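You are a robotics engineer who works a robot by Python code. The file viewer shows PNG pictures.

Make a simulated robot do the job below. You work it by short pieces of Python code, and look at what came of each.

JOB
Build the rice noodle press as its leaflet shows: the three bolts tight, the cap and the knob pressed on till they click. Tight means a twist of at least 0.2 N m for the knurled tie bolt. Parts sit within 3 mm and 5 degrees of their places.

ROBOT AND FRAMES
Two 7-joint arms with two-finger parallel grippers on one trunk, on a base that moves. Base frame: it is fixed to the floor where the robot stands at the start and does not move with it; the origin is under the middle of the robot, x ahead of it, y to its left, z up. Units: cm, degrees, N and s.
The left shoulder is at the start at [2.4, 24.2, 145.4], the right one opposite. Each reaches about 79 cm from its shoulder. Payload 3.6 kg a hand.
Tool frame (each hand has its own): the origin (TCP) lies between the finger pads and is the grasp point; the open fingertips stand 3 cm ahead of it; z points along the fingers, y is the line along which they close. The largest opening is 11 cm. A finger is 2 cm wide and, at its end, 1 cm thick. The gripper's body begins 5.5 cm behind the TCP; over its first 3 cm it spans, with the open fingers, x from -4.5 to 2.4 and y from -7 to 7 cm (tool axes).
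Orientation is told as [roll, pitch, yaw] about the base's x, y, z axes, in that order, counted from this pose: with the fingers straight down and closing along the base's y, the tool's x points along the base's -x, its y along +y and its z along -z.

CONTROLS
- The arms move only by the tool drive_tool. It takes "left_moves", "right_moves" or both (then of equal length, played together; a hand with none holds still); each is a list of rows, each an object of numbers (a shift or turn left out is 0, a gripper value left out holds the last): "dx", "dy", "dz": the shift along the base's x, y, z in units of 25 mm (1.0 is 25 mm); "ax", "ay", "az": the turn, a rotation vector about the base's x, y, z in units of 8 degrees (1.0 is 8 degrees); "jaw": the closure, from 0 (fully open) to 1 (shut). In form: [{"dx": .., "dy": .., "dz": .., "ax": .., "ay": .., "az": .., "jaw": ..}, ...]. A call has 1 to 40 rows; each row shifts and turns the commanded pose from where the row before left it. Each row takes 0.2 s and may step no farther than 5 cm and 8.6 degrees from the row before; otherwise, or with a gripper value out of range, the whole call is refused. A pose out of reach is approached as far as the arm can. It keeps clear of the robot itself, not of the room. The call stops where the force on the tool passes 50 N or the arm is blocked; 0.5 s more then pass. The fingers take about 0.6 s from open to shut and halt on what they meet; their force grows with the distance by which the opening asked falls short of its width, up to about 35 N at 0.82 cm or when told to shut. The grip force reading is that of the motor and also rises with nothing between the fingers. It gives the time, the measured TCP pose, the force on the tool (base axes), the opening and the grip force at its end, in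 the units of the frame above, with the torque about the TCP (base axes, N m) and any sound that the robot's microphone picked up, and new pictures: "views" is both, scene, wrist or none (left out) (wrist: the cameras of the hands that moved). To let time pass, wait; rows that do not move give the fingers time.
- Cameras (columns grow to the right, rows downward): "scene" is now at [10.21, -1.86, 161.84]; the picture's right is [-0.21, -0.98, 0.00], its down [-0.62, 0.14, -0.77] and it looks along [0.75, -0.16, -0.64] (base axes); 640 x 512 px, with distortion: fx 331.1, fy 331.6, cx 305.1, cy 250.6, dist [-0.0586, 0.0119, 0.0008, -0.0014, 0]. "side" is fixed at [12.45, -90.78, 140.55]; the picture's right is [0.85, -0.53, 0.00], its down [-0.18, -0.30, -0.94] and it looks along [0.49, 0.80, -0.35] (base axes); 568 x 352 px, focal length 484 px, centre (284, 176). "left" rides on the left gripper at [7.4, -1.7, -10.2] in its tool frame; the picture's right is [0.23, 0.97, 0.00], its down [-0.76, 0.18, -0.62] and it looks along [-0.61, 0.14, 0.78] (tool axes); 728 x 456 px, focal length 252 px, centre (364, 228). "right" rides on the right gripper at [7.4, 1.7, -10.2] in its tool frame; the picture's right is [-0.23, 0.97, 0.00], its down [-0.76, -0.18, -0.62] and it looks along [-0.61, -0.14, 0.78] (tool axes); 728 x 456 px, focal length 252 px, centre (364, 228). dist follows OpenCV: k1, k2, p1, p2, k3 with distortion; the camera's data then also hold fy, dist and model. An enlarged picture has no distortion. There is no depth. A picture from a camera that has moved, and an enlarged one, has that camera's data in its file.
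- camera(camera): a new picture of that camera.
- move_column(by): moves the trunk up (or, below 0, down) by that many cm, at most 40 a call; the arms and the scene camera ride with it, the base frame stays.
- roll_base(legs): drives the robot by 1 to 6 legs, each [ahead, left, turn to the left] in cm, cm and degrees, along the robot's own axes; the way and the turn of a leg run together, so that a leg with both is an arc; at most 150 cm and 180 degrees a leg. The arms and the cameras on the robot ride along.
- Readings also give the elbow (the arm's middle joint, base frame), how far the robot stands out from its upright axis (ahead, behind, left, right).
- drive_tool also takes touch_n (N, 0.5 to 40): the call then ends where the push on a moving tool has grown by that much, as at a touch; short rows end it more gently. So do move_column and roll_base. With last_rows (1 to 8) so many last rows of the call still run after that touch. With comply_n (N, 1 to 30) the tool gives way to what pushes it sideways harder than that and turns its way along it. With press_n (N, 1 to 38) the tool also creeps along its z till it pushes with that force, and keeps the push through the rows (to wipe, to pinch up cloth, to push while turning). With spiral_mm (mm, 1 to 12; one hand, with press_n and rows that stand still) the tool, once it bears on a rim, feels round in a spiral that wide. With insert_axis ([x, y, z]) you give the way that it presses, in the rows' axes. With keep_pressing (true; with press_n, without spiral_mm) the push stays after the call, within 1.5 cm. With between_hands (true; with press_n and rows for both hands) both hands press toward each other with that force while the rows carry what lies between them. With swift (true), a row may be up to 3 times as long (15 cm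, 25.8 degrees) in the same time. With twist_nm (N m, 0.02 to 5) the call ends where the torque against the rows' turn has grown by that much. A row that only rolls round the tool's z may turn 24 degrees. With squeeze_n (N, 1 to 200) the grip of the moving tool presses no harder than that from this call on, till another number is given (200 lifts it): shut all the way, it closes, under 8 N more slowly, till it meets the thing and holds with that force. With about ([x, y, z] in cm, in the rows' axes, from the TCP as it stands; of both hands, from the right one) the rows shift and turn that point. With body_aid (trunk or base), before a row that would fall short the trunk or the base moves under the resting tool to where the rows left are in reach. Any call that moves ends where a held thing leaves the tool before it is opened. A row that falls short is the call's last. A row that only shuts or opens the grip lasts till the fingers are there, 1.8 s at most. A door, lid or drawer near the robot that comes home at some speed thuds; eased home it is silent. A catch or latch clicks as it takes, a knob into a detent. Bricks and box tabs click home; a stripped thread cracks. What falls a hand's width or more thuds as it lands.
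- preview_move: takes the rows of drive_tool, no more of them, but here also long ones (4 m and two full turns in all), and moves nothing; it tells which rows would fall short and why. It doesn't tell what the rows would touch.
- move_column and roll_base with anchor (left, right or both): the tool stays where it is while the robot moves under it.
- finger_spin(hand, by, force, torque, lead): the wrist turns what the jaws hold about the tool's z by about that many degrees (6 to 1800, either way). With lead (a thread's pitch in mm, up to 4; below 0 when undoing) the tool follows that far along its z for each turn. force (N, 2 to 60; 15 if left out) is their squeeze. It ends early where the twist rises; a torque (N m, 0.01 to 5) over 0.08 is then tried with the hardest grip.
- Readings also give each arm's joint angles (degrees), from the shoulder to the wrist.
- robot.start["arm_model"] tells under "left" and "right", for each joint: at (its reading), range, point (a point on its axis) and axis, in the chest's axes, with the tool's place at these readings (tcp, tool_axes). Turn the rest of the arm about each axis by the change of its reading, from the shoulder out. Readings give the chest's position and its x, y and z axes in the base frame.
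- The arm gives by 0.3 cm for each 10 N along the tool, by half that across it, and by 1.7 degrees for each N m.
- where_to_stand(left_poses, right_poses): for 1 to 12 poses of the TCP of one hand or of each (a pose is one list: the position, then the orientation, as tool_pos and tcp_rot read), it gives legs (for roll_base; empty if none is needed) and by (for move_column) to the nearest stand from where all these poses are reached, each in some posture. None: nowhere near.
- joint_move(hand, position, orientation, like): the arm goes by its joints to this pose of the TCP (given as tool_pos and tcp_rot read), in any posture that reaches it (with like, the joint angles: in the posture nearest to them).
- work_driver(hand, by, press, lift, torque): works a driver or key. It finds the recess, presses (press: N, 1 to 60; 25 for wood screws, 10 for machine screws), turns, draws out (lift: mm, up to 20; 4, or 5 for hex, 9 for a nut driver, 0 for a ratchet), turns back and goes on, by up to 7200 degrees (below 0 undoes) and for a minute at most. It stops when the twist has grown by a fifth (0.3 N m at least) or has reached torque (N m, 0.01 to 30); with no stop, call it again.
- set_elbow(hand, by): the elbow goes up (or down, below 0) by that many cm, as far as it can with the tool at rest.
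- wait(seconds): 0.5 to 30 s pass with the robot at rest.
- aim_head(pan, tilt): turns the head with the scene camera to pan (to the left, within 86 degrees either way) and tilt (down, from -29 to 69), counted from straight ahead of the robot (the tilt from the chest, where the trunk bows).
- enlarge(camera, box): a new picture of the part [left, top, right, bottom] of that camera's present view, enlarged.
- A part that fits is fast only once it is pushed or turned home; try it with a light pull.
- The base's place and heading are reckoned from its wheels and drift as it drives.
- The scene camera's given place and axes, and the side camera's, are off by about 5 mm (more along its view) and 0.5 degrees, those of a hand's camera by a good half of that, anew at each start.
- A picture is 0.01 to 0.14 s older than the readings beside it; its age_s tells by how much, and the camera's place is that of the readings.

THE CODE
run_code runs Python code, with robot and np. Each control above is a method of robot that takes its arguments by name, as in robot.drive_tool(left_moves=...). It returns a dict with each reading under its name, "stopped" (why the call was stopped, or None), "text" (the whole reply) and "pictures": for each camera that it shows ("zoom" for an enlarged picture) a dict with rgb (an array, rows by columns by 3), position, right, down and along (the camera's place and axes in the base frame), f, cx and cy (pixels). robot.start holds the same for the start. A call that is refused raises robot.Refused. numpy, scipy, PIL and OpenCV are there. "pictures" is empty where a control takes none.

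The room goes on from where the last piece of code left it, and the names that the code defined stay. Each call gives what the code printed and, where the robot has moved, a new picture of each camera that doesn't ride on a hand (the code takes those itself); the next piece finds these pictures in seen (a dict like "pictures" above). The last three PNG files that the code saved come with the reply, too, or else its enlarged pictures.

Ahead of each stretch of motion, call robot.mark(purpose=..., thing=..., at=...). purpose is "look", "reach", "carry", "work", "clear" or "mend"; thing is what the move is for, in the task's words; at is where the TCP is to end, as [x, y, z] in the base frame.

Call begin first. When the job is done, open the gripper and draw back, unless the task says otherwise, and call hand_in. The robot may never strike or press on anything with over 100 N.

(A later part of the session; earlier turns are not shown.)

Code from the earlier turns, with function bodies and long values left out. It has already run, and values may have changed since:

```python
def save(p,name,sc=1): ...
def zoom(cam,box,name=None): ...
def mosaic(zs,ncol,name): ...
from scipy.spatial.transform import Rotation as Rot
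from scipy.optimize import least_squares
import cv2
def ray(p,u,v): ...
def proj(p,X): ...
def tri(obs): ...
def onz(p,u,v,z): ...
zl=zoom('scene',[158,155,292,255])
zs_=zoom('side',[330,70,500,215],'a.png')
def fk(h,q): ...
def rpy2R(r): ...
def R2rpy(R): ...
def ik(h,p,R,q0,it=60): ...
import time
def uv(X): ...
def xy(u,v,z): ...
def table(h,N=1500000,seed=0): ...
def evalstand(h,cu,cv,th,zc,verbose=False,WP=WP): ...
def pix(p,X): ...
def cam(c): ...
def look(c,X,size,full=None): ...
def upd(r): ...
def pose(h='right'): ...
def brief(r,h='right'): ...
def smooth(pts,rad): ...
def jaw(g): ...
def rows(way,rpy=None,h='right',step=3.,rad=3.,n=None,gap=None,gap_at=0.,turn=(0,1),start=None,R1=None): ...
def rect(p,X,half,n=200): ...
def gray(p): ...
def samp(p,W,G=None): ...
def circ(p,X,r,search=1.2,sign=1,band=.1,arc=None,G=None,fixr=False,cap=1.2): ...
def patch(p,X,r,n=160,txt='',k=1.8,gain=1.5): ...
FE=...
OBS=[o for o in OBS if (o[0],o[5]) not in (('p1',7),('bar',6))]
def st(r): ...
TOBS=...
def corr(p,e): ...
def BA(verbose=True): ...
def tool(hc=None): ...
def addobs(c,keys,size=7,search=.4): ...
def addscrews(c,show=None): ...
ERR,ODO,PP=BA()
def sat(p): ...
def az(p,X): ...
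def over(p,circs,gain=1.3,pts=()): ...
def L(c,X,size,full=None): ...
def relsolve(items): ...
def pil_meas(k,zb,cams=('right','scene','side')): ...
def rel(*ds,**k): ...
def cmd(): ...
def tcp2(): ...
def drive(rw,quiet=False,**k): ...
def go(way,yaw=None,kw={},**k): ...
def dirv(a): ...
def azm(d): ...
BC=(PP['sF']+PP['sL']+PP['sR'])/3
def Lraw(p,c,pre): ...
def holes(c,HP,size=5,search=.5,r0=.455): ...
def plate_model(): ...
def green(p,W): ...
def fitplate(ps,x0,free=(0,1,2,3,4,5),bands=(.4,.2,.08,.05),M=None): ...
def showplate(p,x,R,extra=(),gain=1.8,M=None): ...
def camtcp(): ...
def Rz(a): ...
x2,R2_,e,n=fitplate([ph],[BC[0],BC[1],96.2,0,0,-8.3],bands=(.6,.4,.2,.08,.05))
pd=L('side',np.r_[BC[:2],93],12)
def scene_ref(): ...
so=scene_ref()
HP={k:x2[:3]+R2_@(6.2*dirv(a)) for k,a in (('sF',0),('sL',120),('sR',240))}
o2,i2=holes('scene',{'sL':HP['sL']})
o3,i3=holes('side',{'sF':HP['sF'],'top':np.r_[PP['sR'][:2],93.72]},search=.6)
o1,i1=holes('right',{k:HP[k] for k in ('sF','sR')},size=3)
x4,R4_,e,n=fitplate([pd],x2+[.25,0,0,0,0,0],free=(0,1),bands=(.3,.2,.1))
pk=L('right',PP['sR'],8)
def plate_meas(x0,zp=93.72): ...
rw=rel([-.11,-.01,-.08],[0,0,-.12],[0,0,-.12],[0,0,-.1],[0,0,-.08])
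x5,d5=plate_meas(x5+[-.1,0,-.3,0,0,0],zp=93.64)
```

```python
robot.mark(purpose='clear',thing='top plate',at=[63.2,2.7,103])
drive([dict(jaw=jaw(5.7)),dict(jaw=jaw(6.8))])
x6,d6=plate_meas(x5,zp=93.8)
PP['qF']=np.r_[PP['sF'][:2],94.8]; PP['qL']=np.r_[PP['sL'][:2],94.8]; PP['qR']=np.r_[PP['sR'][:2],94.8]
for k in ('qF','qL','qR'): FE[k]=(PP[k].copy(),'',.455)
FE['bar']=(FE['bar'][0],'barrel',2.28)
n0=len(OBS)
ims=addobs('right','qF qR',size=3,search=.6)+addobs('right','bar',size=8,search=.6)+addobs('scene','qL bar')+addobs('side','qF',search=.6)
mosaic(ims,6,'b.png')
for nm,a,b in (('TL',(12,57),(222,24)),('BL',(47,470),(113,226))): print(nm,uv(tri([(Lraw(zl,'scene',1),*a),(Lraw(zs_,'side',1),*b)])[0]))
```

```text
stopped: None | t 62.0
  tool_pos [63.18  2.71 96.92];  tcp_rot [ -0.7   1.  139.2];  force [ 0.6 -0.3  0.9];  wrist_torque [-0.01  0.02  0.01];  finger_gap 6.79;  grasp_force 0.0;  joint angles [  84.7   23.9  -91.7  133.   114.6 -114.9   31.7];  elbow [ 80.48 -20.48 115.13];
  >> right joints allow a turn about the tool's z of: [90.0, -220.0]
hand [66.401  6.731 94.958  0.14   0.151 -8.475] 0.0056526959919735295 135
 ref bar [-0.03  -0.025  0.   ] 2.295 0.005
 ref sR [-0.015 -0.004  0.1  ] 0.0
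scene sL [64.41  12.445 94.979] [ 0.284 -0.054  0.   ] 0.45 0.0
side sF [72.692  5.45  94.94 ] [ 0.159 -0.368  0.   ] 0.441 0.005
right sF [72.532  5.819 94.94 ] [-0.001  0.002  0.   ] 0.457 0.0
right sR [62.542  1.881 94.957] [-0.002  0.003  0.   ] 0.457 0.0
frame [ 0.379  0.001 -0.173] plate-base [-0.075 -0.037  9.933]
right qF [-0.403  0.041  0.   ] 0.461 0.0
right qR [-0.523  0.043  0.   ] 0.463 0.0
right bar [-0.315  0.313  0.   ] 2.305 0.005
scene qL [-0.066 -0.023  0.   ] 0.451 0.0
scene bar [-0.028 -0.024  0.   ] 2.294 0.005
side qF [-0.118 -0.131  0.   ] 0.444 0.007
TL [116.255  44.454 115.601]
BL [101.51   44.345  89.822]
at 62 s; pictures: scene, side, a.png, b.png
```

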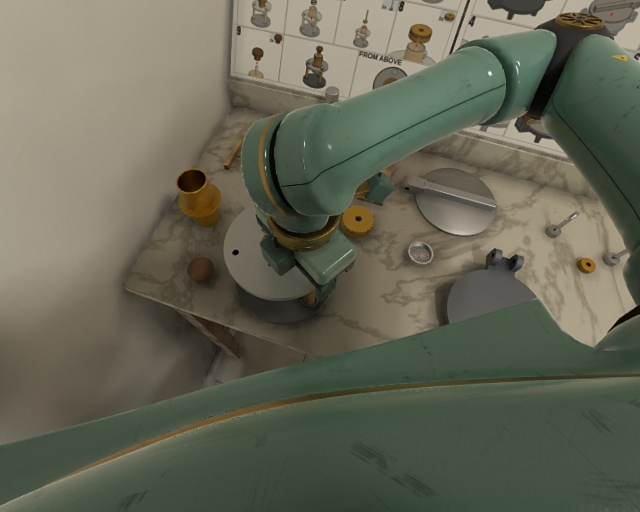

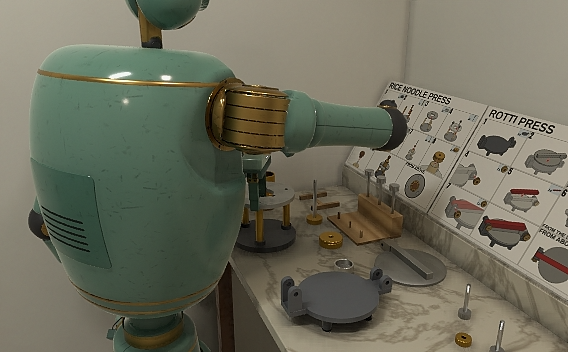

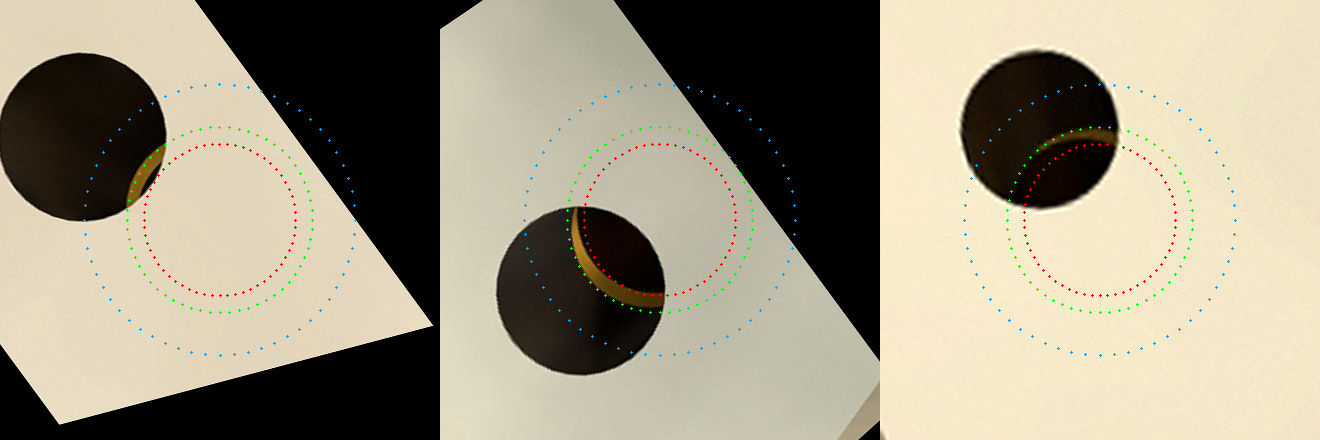

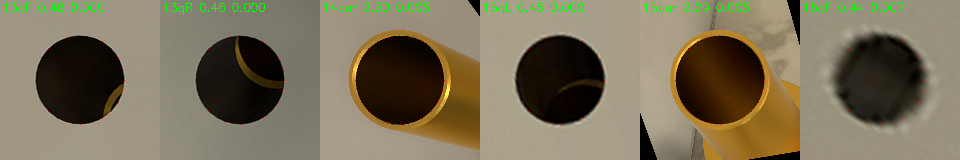

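```python
B={1:np.array([98.154,3.378,95.93]),2:np.array([97.151,-2.534,95.94]),3:np.array([96.144,-8.462,95.94])}
robot.mark(purpose='reach',thing='tie bolt',at=[96.1,-8.5,97.5])
r=go([np.r_[cmd()[0][:2],101.5],np.r_[B[3][:2],101.5],np.r_[B[3][:2],100]],R1=rpy2R([0,0,100]),step=4,rad=[2,1.2],turn=(.13,.85),gap=4.2,gap_at=.15)
ims=addobs('scene','qF qL qR bar')+addobs('side','qF qR',search=.6)
mosaic(ims,6,'b.png')
pb={c:L(c,B[3]+[0,0,-1],6) for c in ('right','scene','side')}
mosaic([over(p_,[(B[3],1.25),(B[3]-[0,0,1.7],1.25)]) for p_ in pb.values()]+[cam('right')],2,'a.png'); print(camtcp(),pose()[0],cmd()[0])
```

```text
stopped: None | t 65.0
  tool_pos [96.14 -8.55 99.89];  tcp_rot [  0.4   0.  100. ];  force [-0.5 -0.1  0.2];  wrist_torque [ 0.02 -0.01 -0.03];  finger_gap 4.18;  grasp_force 0.0;  joint angles [  86.3   45.8  -78.2   82.8  120.2 -114.3   -2.2];  elbow [ 79.43 -31.98 117.94];
  >> right joints allow a turn about the tool's z of: [200.0, -190.0]
scene qF [-0.11 -0.08  0.  ] 0.453 0.0
scene qL [-0.057 -0.034  0.   ] 0.452 0.0
scene qR [-0.121 -0.024  0.   ] 0.452 0.0
scene bar [-0.016 -0.03   0.   ] 2.295 0.005
side qF [-0.118 -0.135  0.   ] 0.448 0.005
side qR [-0.151 -0.119  0.   ] 0.445 0.005
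[ 96.159  -8.42  100.008] [96.14 -8.55 99.89] [96.146 -8.469 99.985]
at 65 s; pictures: scene, side, b.png, a.png
```

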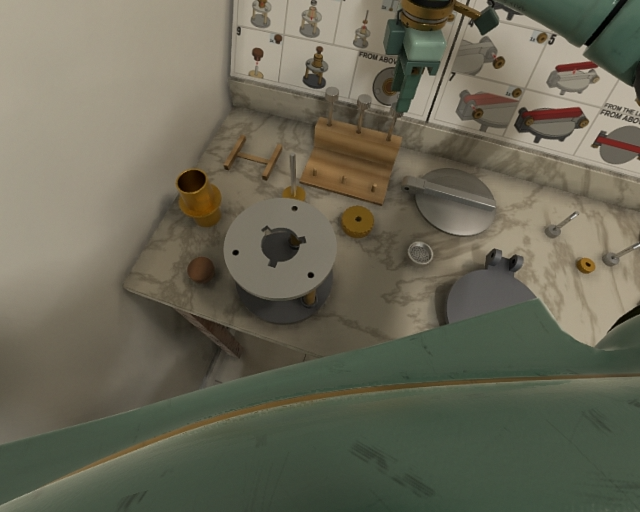

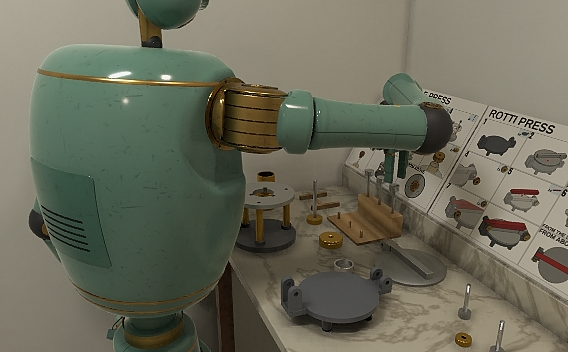

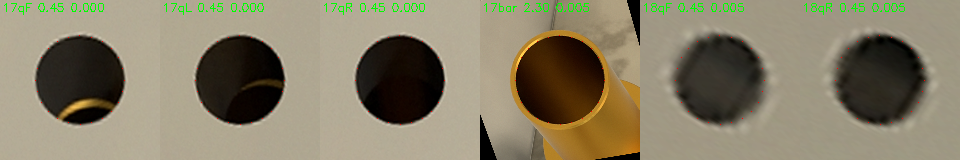

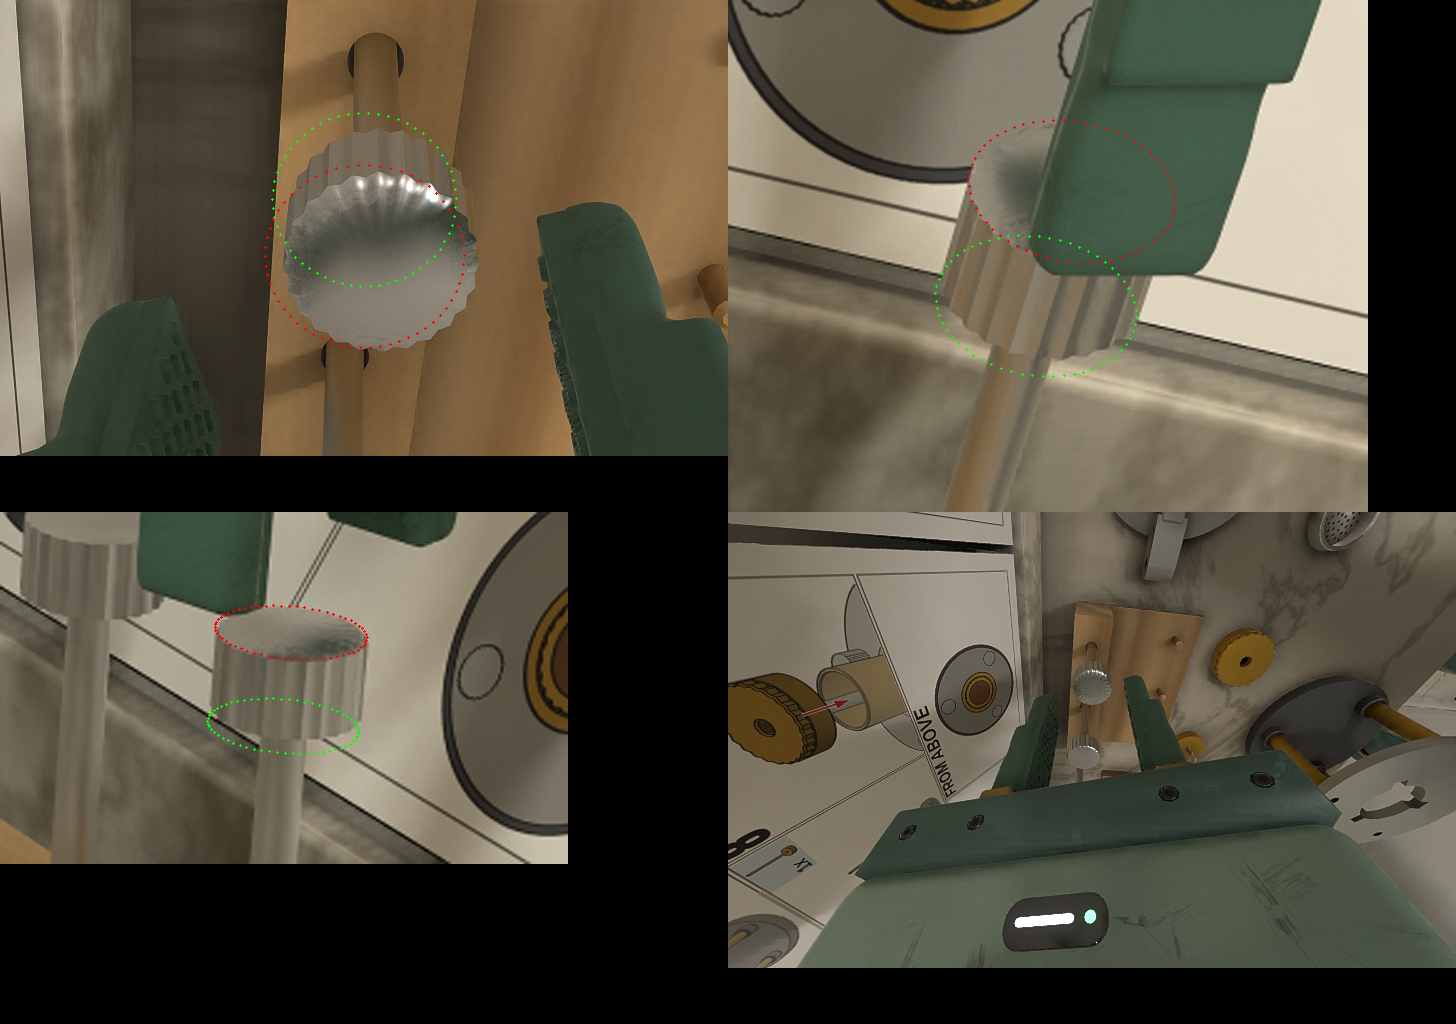

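```python
FE['b3']=(B[3].copy(),'',1.25)
OBS.append(('b3','right',0,pb['right']['raw'],np.array([381.,262.5]),30)); OBS.append(('b3','scene',0,pb['scene']['raw'],proj(pb['scene'],B[3])+[1,1],17)); OBS.append(('b3','side',0,pb['side']['raw'],proj(pb['side'],B[3])+[.5,0],18))
ims=addobs('right','qF qR',size=4,search=1.0)
def BA2():
    names=sorted({o[0] for o in OBS}); cams=['scene','side','right']
    vk=lambda c,p:(c,)+tuple(np.round(p['position'],2)); views=sorted({vk(o[1],o[3]) for o in OBS+TOBS if o[1]!='side'}); tv=sorted({tuple(o[5][0]) for o in TOBS})
    n1=28+3*len(names); n2=n1+6*len(views)
    def unpack(x): return {c:x[6*i:6*i+6] for i,c in enumerate(cams)},x[18:24],x[24:28],{k:x[28+3*i:31+3*i] for i,k in enumerate(names)},{v:x[n1+6*i:n1+6*i+6] for i,v in enumerate(views)},{v:x[n2+3*i:n2+3*i+3] for i,v in enumerate(tv)}
    def lat(q,X,px): return (proj(q,X)-px)/q['f']*((X-q['position'])@q['along'])
    def res(x):
        E,od,sc,P,VV,TV=unpack(x); out=[]; Ro=Rot.from_rotvec(np.radians(od[3:])).as_matrix(); c0=np.array([34,-3,0])
        for k,c,pre,p,px,i in OBS:
            X=Ro@(P[k]-c0)+c0+od[:3] if (pre or c=='side') else P[k]
            out+=list(lat(corr(p,E[c]+VV.get(vk(c,p),0)),X,px)/(.03 if pre or k in('bar','b3') else .012))
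        for j,c,pre,p,px,(tp,tR) in TOBS:
            if c=='right': t_=p['position']-tR@[7.4,1.7,-10.2]; e_=E[c]
            else: t_=tp+TV[tuple(tp)]; e_=E[c]+VV.get(vk(c,p),0)
            X=t_+tR@np.array([sc[0],[-sc[2],-sc[1],sc[1],sc[2]][j],sc[3]]); out+=list(lat(corr(p,e_),X,np.array(px))/(.015 if c=='right' else .04))
        for c in cams: out+=list(E[c]/(.3 if c=='right' else .6))
        for v in views: out+=list(VV[v]/(np.array([.08]*3+[.1]*3) if v[0]=='right' else np.array([.02]*3+[.02]*3)))
        for v in tv: out+=list(TV[v]/.1)
        return np.array(out+list(od/[1,1,.1,.1,.1,1]))
    x0=np.r_[ERR['scene'],ERR['side'],ERR['right'],ODO,2.2,2.52,4.6,-6.45,np.concatenate([PP.get(k,FE[k][0]) for k in names]),np.zeros(6*len(views)+3*len(tv))]
    s=least_squares(res,x0,loss='soft_l1',f_scale=2,max_nfev=12); sd=np.sqrt(np.diag(np.linalg.inv(s.jac.T@s.jac)))
    E,od,sc,P,VV,TV=unpack(s.x); Es=unpack(sd)[0]
    print('rms',np.sqrt(np.mean(s.fun**2)).round(2),'odo',od,'screw',sc)
    for c in E: print(c,E[c],Es[c])
    for k in P: print(k,P[k],P[k]-PP.get(k,FE[k][0]))
    for v in views: print(v[0],np.array(v[1:]),VV[v])
    print(TV.values())
    return E,od,P
t0=time.time(); E2,O2,P2_=BA2(); print(time.time()-t0)
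```

```text
right qF [-0.329 -0.012  0.   ] 0.451 0.005
right qR [0.988 0.996 0.   ] 0.445 0.039
rms 0.34 odo [-0.796  0.011  0.007 -0.014 -0.02  -0.249] screw [ 2.295  2.515  4.584 -6.472]
scene [ 0.153  0.1   -0.441  0.576  0.31  -0.274] [0.105 0.099 0.111 0.077 0.07  0.057]
side [-0.157  0.511 -0.106  0.34  -0.135  0.134] [0.164 0.221 0.16  0.088 0.092 0.085]
right [ 0.124  0.157 -0.068  0.102  0.041  0.143] [0.023 0.106 0.133 0.096 0.088 0.065]
b3 [96.009 -8.617 95.887] [-0.135 -0.155 -0.053]
bar [76.854 23.421 92.533] [-0.123 -0.158 -0.018]
hF [98.063 16.918 84.48 ] [-0.044 -0.129 -0.128]
hL [89.806 23.749 84.452] [-0.124 -0.153 -0.037]
hR [88.037 13.157 84.453] [-0.084 -0.134 -0.088]
p1 [89.269  4.709 92.731] [-0.105 -0.133 -0.054]
p2 [88.275 -1.212 92.736] [-0.119 -0.133 -0.041]
p3 [87.279 -7.122 92.737] [-0.127 -0.14  -0.054]
qF [72.809  5.676 94.748] [-0.187 -0.202 -0.052]
qL [64.443 12.397 94.708] [-0.117 -0.128 -0.092]
qR [62.799  1.757 94.752] [-0.206 -0.147 -0.048]
sF [72.878  5.751 84.837] [-0.118 -0.127 -0.019]
sL [64.453 12.405 84.843] [-0.108 -0.121 -0.018]
sR [62.89   1.783 84.846] [-0.115 -0.121  0.005]
right [ 38.26 -14.72 129.56] [-0.02  -0.007  0.012  0.005 -0.035 -0.013]
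right [ 38.87 -23.14 141.64] [ 0.033  0.031 -0.081 -0.066  0.085 -0.047]
right [ 67.4   -3.4  107.39] [-0.103 -0.101  0.098  0.022  0.005 -0.03 ]
right [ 78.98  -8.92 118.11] [ 0.058  0.111  0.014  0.038 -0.035  0.069]
right [ 82.15 -12.58 107.97] [ 0.006  0.021 -0.011  0.014 -0.001  0.022]
right [ 95.84 -15.99 110.22] [-0.037  0.035  0.019 -0.012 -0.028 -0.007]
scene [  7.74  -1.64 158.56] [ 0.003  0.     0.004 -0.004  0.006 -0.002]
scene [ 10.21  -1.86 161.84] [ 0.    -0.001  0.004  0.002  0.005  0.004]
scene [ 12.72  -1.65 134.91] [-0.003 -0.001 -0.001  0.001 -0.007 -0.004]
scene [ 46.41   0.34 134.89] [-0.001 -0.009  0.     0.007 -0.002 -0.003]
scene [ 46.43   0.34 134.87] [-0.     0.002 -0.004 -0.002 -0.002  0.001]
scene [ 46.44   0.37 134.78] [ 0.003 -0.002 -0.     0.002  0.001 -0.   ]
scene [ 46.54   0.31 134.89] [-0.001  0.011 -0.003 -0.007 -0.001  0.004]
dict_values([array([-0.009,  0.019, -0.01 ]), array([-0.042,  0.014,  0.019]), array([-0.022, -0.011, -0.038]), array([-0.009, -0.103,  0.019])])
3.9464879035949707
at 65 s; pictures: 479_zoom.png, 480_zoom.png
```

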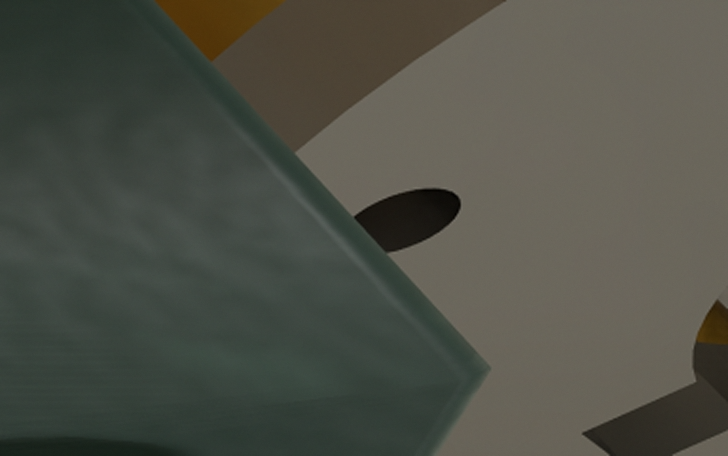

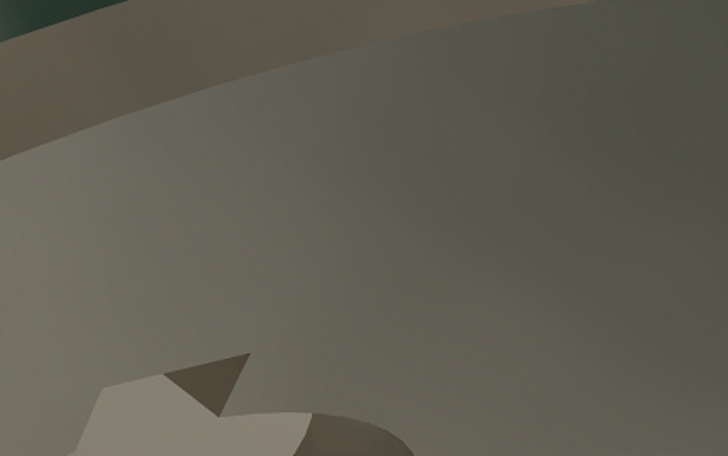

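```python
ERR,ODO,PP=E2,O2,P2_
BC=(PP['sF']+PP['sL']+PP['sR'])/3
for k in B: B[k]=B[k]+[-.12,-.15,-.05]
B[3]=PP['b3'].copy()
go([np.r_[B[3][:2],97.7]],step=1.2,kw=dict(quiet=True))
drive([dict(jaw=jaw(3.0)),dict(jaw=1.0)],squeeze_n=30)
g0=camtcp(); pa=L('right',B[3]+[0,0,-3],6)
robot.mark(purpose='carry',thing='tie bolt',at=[64.4,12.4,98.8])
way=[np.r_[cmd()[0][:2],112],np.r_[PP['qR'][:2],112]]
print(robot.preview_move(right_moves=rows(way,start=cmd(),step=4))['text'])
go([cmd()[0]+[0,0,8]],step=2)
g1=camtcp(); top=B[3]+g1-g0; print(g0,g1,top)
pd=L('side',top+[0,0,-9],12); ps=L('scene',top+[0,0,-8],14); ph=L('right',top+[0,0,-8],7)
cs=[(top,1.25),(top-[0,0,1.45],1.25),(top-[0,0,13],.4)]
mosaic([pa,over(ph,cs),over(pd,cs),over(ps,cs)],2,'a.png')
```

```text
stopped: None | t 67.1
  tool_pos [96.08 -8.54 97.73];  tcp_rot [ -0.1   0.  100. ];  force [ 0.2  1.  -0.7];  wrist_torque [-0.03 -0.07  0.02];  finger_gap 2.37;  grasp_force 27.7;  joint angles [  83.3   46.   -77.8   83.4  116.3 -111.    -3.7];  elbow [ 79.36 -32.31 116.7 ];
  >> right joints allow a turn about the tool's z of: [200.0, -190.0]
every row is in reach
stopped: None | t 68.9
  tool_pos [ 95.92  -8.5  105.74];  tcp_rot [ -0.1   0.  100.1];  force [-0.4 -0.7 -1.1];  wrist_torque [0.01 0.   0.01];  finger_gap 2.37;  grasp_force 27.5;  joint angles [  93.6   46.4  -79.2   84.   128.3 -121.3    2.8];  elbow [ 79.42 -32.09 120.81];
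  >> right joints allow a turn about the tool's z of: [200.0, -200.0]
[96.057 -8.594 97.753] [ 95.983  -8.433 105.733] [ 95.936  -8.457 103.867]
at 69 s; pictures: scene, side, a.png
```

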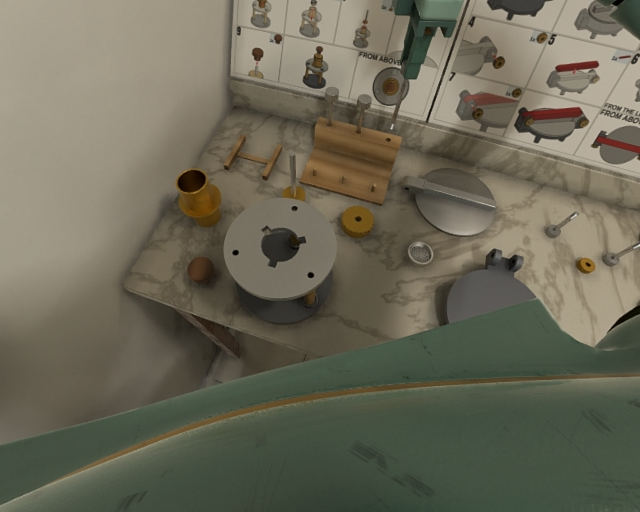

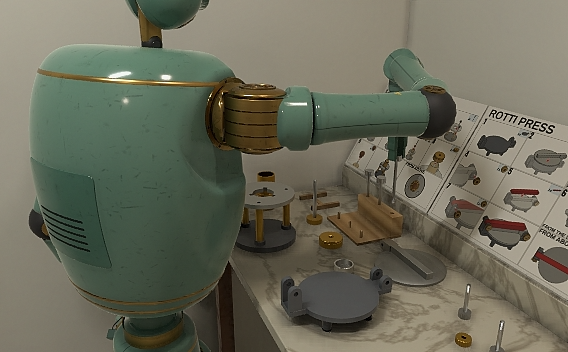

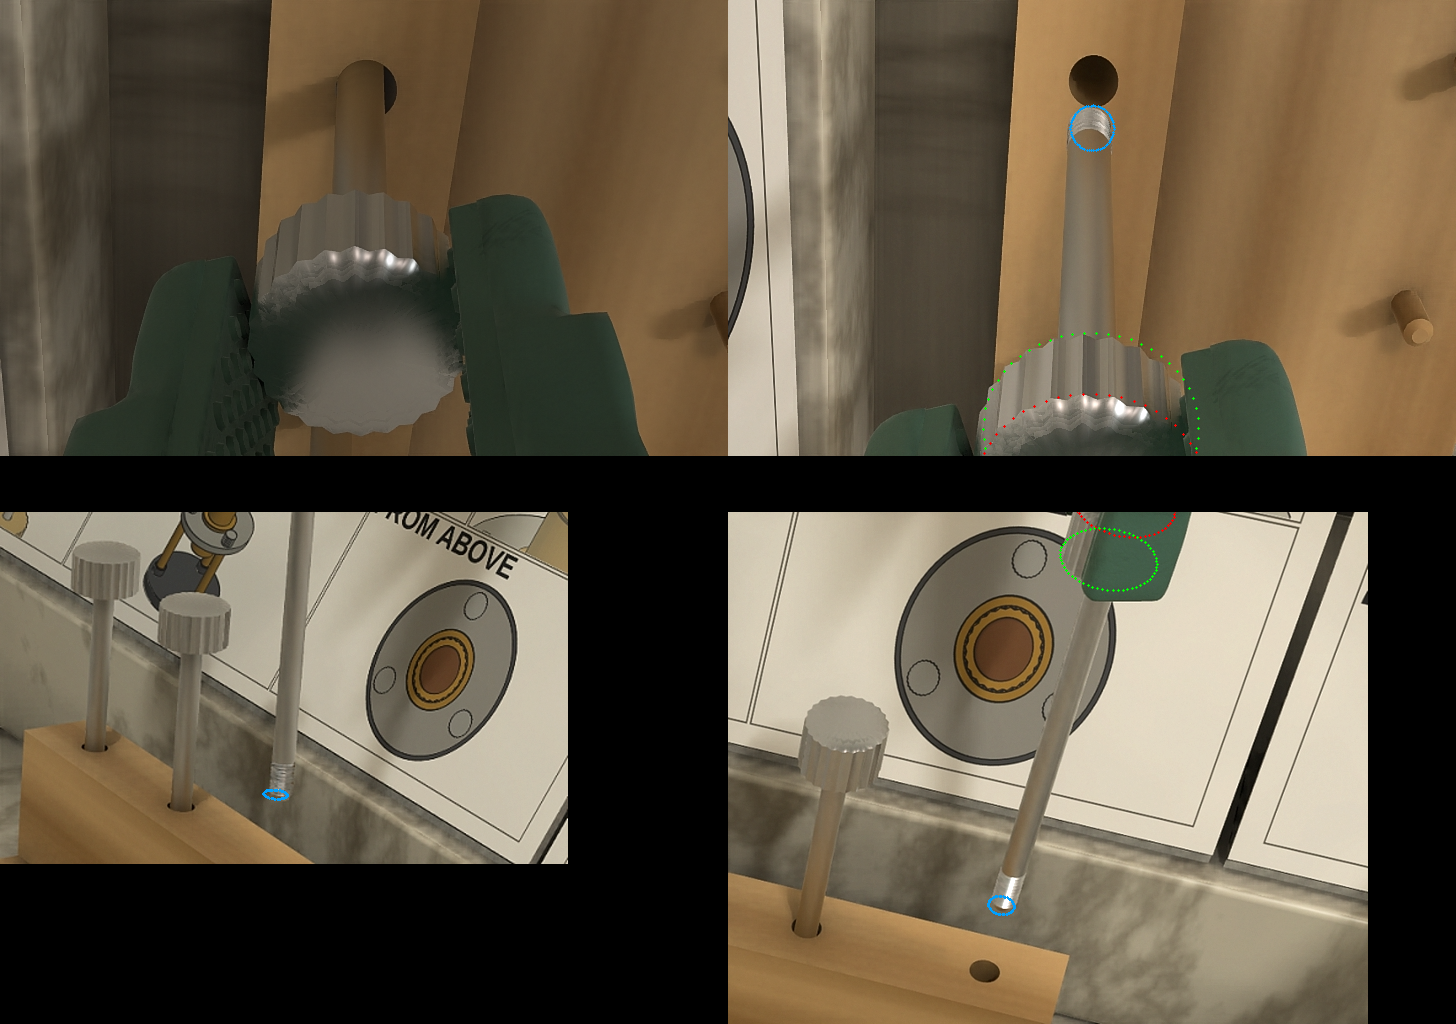

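```python
robot.mark(purpose='carry',thing='tie bolt',at=[72.8,5.7,98.6])
q=PP['qF']
go([cmd()[0]+[-6,3,5.5],np.r_[q[:2],112],np.r_[q[:2],110.5]],step=3.5,rad=[4,1.2])
def bolt_view(k,tipoff=(0,0),cams=('right','scene','side')):
    zt=tcp2()[2]-14.85; out={}; ims=[]
    for c in cams:
        p=L(c,PP[k]+[0,0,.6],3.2); a=az(p,PP[k])
        h=circ(p,PP[k],.452,search=.4,arc=[(a-110,a+110)],fixr=True); print(c,'hole',h[0],h[0]-PP[k],round(h[2],3))
        out[c]=(p,h[0]); t=np.r_[h[0][:2]+tipoff,zt]
        ims.append(over(p,[h[:2],(t,.3),(t+[0,0,1.0],.39)],1.5))
    mosaic(ims,2,'a.png'); print('zt',zt); return out,zt
bv,zt=bolt_view('qF')
```

```text
stopped: None | t 71.5
  tool_pos [ 72.75   5.8  110.44];  tcp_rot [ 0.3 -0.1 99.9];  force [-0.3  0.4 -1.5];  wrist_torque [-0.03 -0.03  0.02];  finger_gap 2.37;  grasp_force 27.4;  joint angles [ 108.6   27.4  -87.9  114.   139.8 -113.1   48.3];  elbow [ 80.45 -21.99 127.57];
  >> right joints allow a turn about the tool's z of: [180.0, -260.0]
right hole [72.633  5.84  94.748] [-0.176  0.164  0.   ] 0.0
scene hole [72.788  5.705 94.748] [-0.022  0.029  0.   ] 0.001
side hole [72.813  5.686 94.748] [0.004 0.01  0.   ] 0.005
zt 95.6520848296496
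at 71 s; pictures: scene, side, a.png
```

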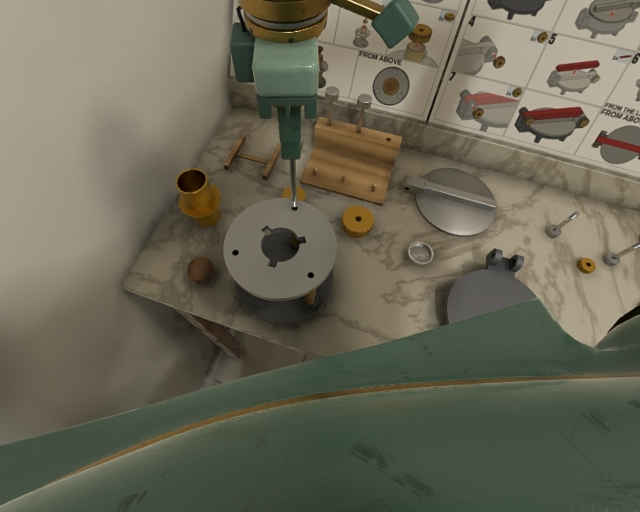

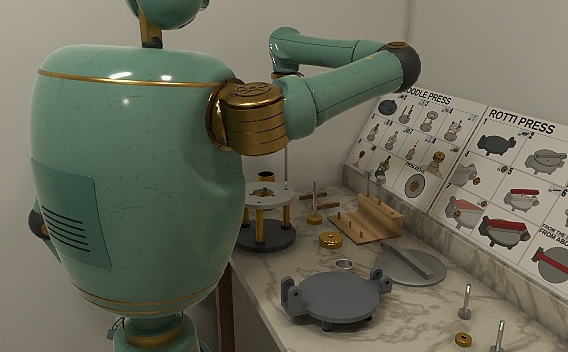

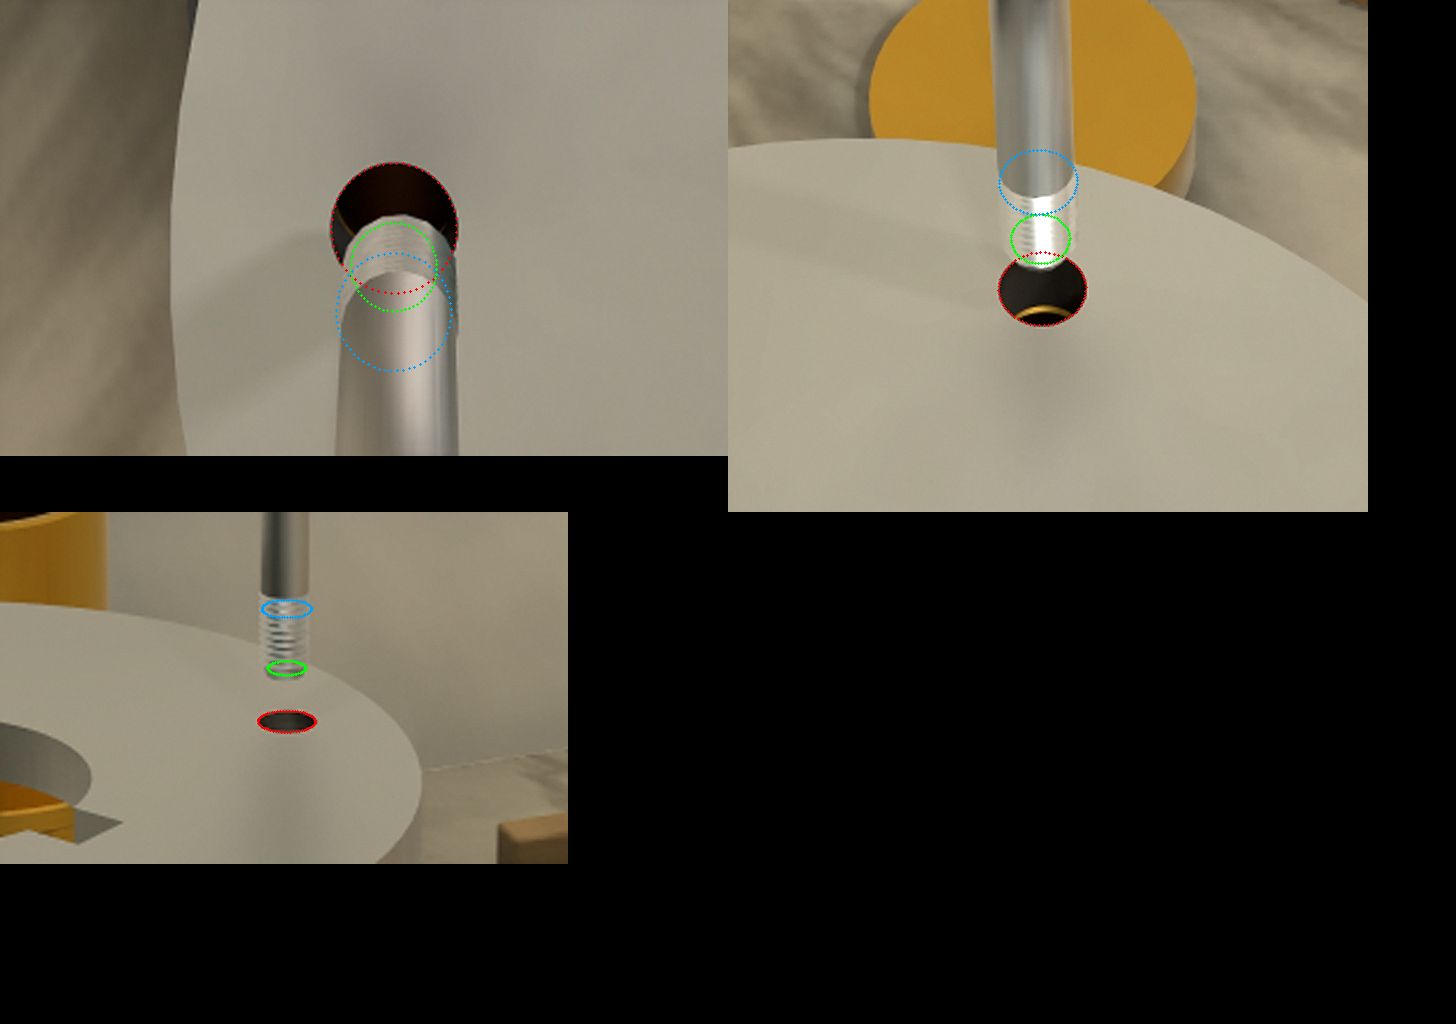

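```python
z0=tcp2()[2]
r=drive(rel([.03,0,-.4],[0,0,-.35],[0,0,-.35],[0,0,-.4],[0,0,-.4],[0,0,-.4],*[[0,0,-.5]]*11),touch_n=3); print(z0-tcp2()[2])
def bolt_mid(k):
    ims=[]
    for c in ('right','scene','side'):
        p=L(c,PP[k]+[0,0,1.0],4); ims.append(over(p,[],1.5))
    mosaic(ims,2,'a.png')
    holes('scene',{j:PP[j] for j in ('qF','qL','qR') if j!=k})
bolt_mid('qF')
```

```text
stopped: None | t 75.3
  tool_pos [ 72.75   5.8  102.63];  tcp_rot [ 0.2 -0.1 99.9];  force [ 0.3  0.1 -0.9];  wrist_torque [ 0.01 -0.04  0.02];  finger_gap 2.37;  grasp_force 27.3;  joint angles [  97.4   27.8  -90.1  116.1  125.7 -109.4   47.6];  elbow [ 81.44 -22.1  121.58];
  >> right joints allow a turn about the tool's z of: [180.0, -250.0]
7.853555325239441
scene qL [64.449 12.405 94.708] [0.006 0.008 0.   ] 0.454 0.0
scene qR [62.81   1.79  94.752] [0.011 0.033 0.   ] 0.454 0.0
at 75 s; pictures: scene, side, a.png
```

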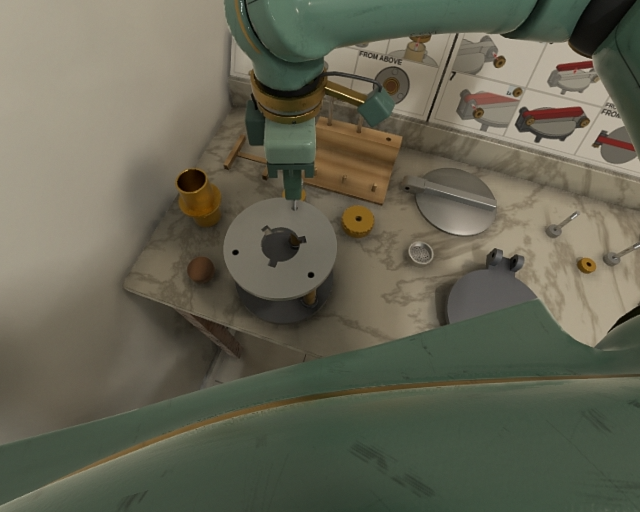

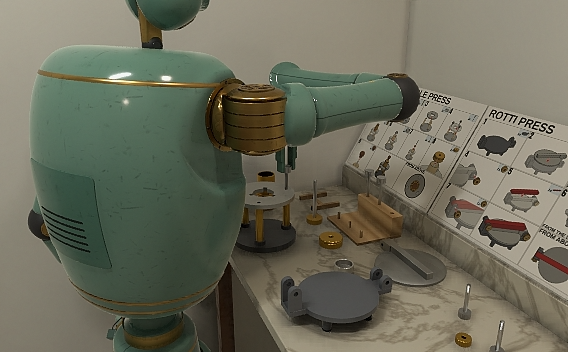

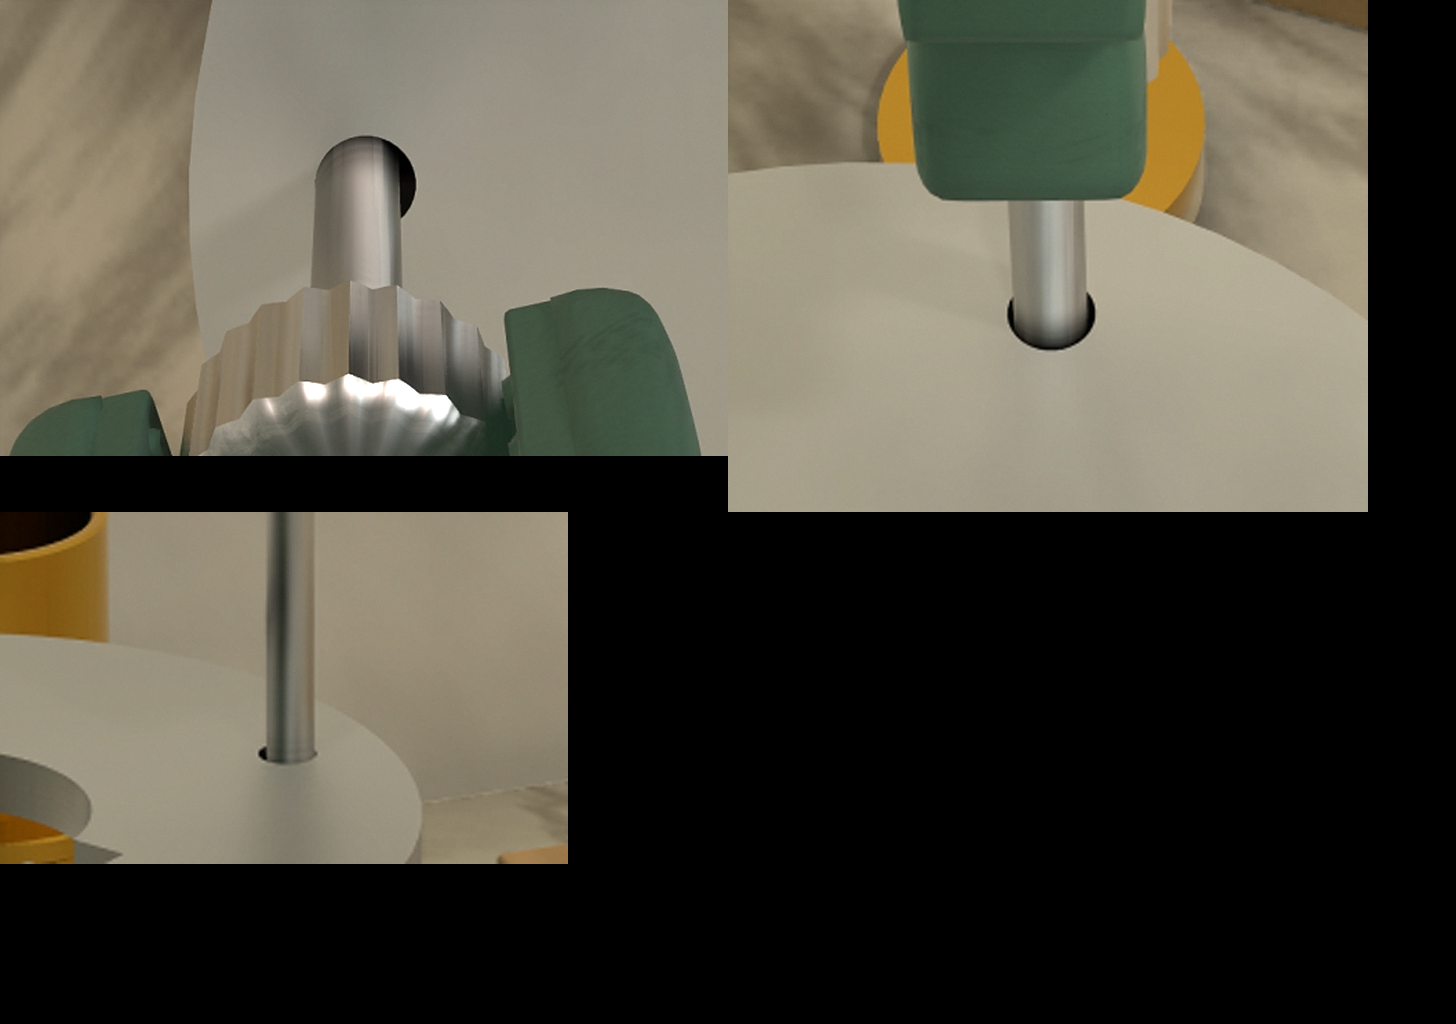

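```python
r=drive(rel(*[[0,0,-.5]]*6,[0,0,-.4],[0,0,-.3],[0,0,-.25],[0,0,-.2],[0,0,-.2],[0,0,-.1]),touch_n=4); print(z0-tcp2()[2])
bolt_mid('qF')
```

```text
stopped: stopped in row 12 (right hand): the force on the tool changed by as much as was asked; the commanded pose now lies on the row's line, as far along as the tool got | t 78.3
  tool_pos [72.81  5.77 98.55];  tcp_rot [ 0.3 -0.1 99.9];  force [-2.2  2.9 -0.9];  wrist_torque [ 0.07  0.02 -0.01];  finger_gap 2.37;  grasp_force 27.5;  joint angles [  91.7   27.8  -91.7  115.6  118.1 -106.8   45.9];  elbow [ 80.78 -21.77 118.67];
  >> right joints allow a turn about the tool's z of: [170.0, -250.0]
  >> stopped in row 12 (right hand): the force on the tool changed by as much as was asked; the commanded pose now lies on the row's line, as far along as the tool got
  cmd [72.802  5.74  98.235] -> meas [72.783  5.81  98.512]
11.989999999999995
scene qL [64.467 12.387 94.708] [ 0.024 -0.01   0.   ] 0.454 0.0
scene qR [62.826  1.771 94.752] [0.027 0.014 0.   ] 0.453 0.0
at 78 s; pictures: scene, side, a.png
```

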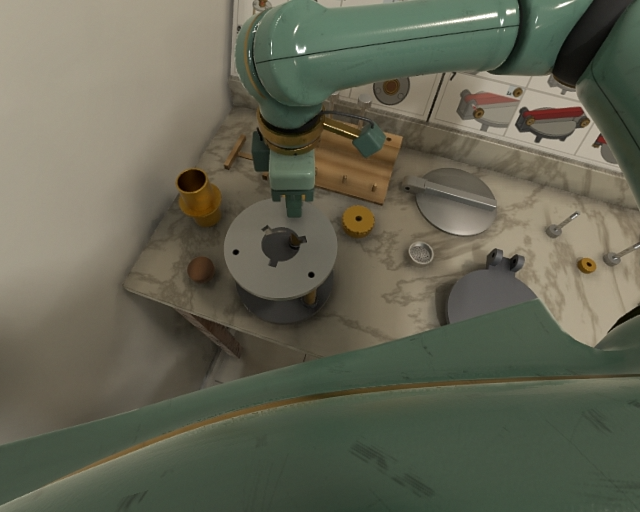

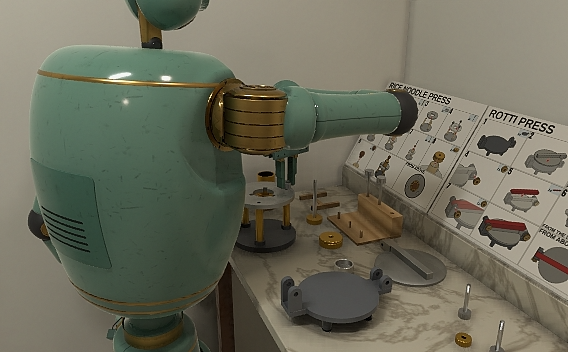

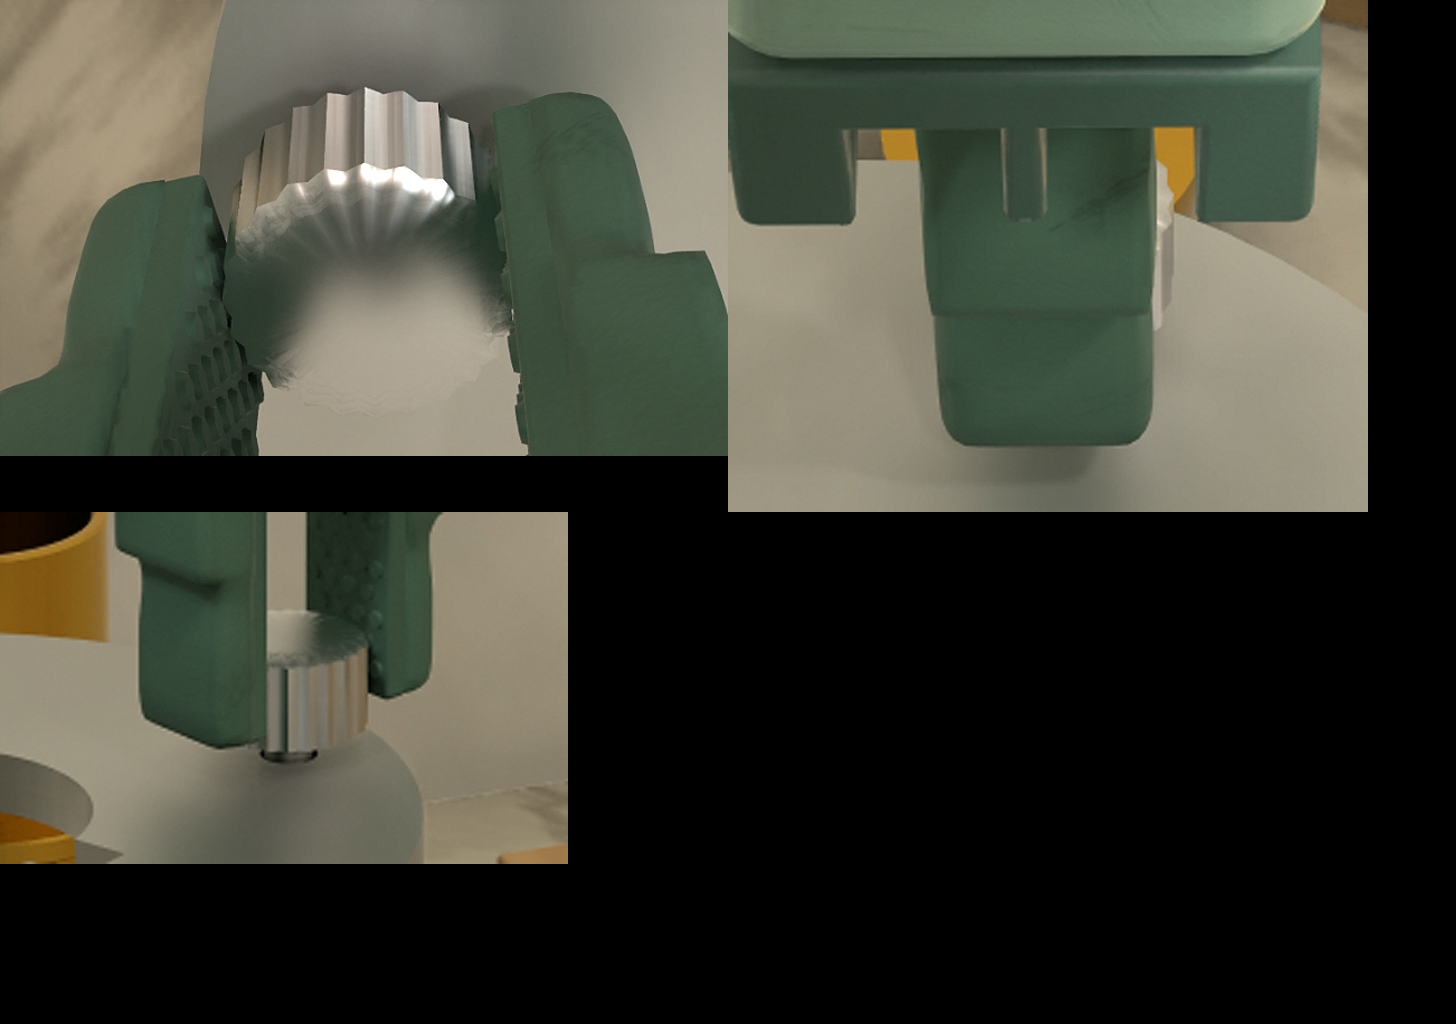

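```python
def fetch_bolt(j,k):
    robot.mark(purpose='clear',thing='tie bolt',at=[float(cmd()[0][0]),float(cmd()[0][1]),102.0])
    drive([dict(jaw=jaw(4.2))],quiet=True)
    b=B[j]+[0,-.08,0]
    robot.mark(purpose='reach',thing='tie bolt',at=[float(b[0]),float(b[1]),97.7])
    r=go([np.r_[cmd()[0][:2],102.3],np.r_[b[:2],102.3],np.r_[b[:2],97.7]],step=4,rad=[1.5,2])
    p=L('right',B[j]+[0,0,-1],6); save(over(p,[(B[j],1.25),(np.r_[camtcp()[:2],B[j][2]],1.25)]),'a.png')
    holes('scene',{i:PP[i] for i in k})
def carry_bolt(k,via=()):
    r=drive([dict(jaw=jaw(3.0)),dict(jaw=1.0)],squeeze_n=30); print('grip at',tcp2())
    q=PP[k]; robot.mark(purpose='carry',thing='tie bolt',at=[float(q[0]),float(q[1]),98.5])
    go([cmd()[0]+[0,0,14.6],*via,np.r_[q[:2],112.3],np.r_[q[:2],110.5]],step=3.5,rad=[7]+[4]*len(via)+[1.4])
    return bolt_view(k)
fetch_bolt(2,('qL','qR'))
```

```text
stopped: None | t 81.7
  tool_pos [97.21 -2.89 97.56];  tcp_rot [ 0.3 -0.1 99.9];  force [-0.9  0.2 -0.5];  wrist_torque [0.02 0.02 0.  ];  finger_gap 4.17;  grasp_force 0.1;  joint angles [  86.6   35.5  -81.2   72.4  116.7 -109.7   -4.3];  elbow [ 80.46 -26.54 117.27];
  >> right joints allow a turn about the tool's z of: [200.0, -180.0]
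scene qL [64.475 12.399 94.708] [0.032 0.001 0.   ] 0.454 0.0
scene qR [62.831  1.783 94.752] [0.032 0.026 0.   ] 0.454 0.0
at 82 s; pictures: scene, side, a.png
```

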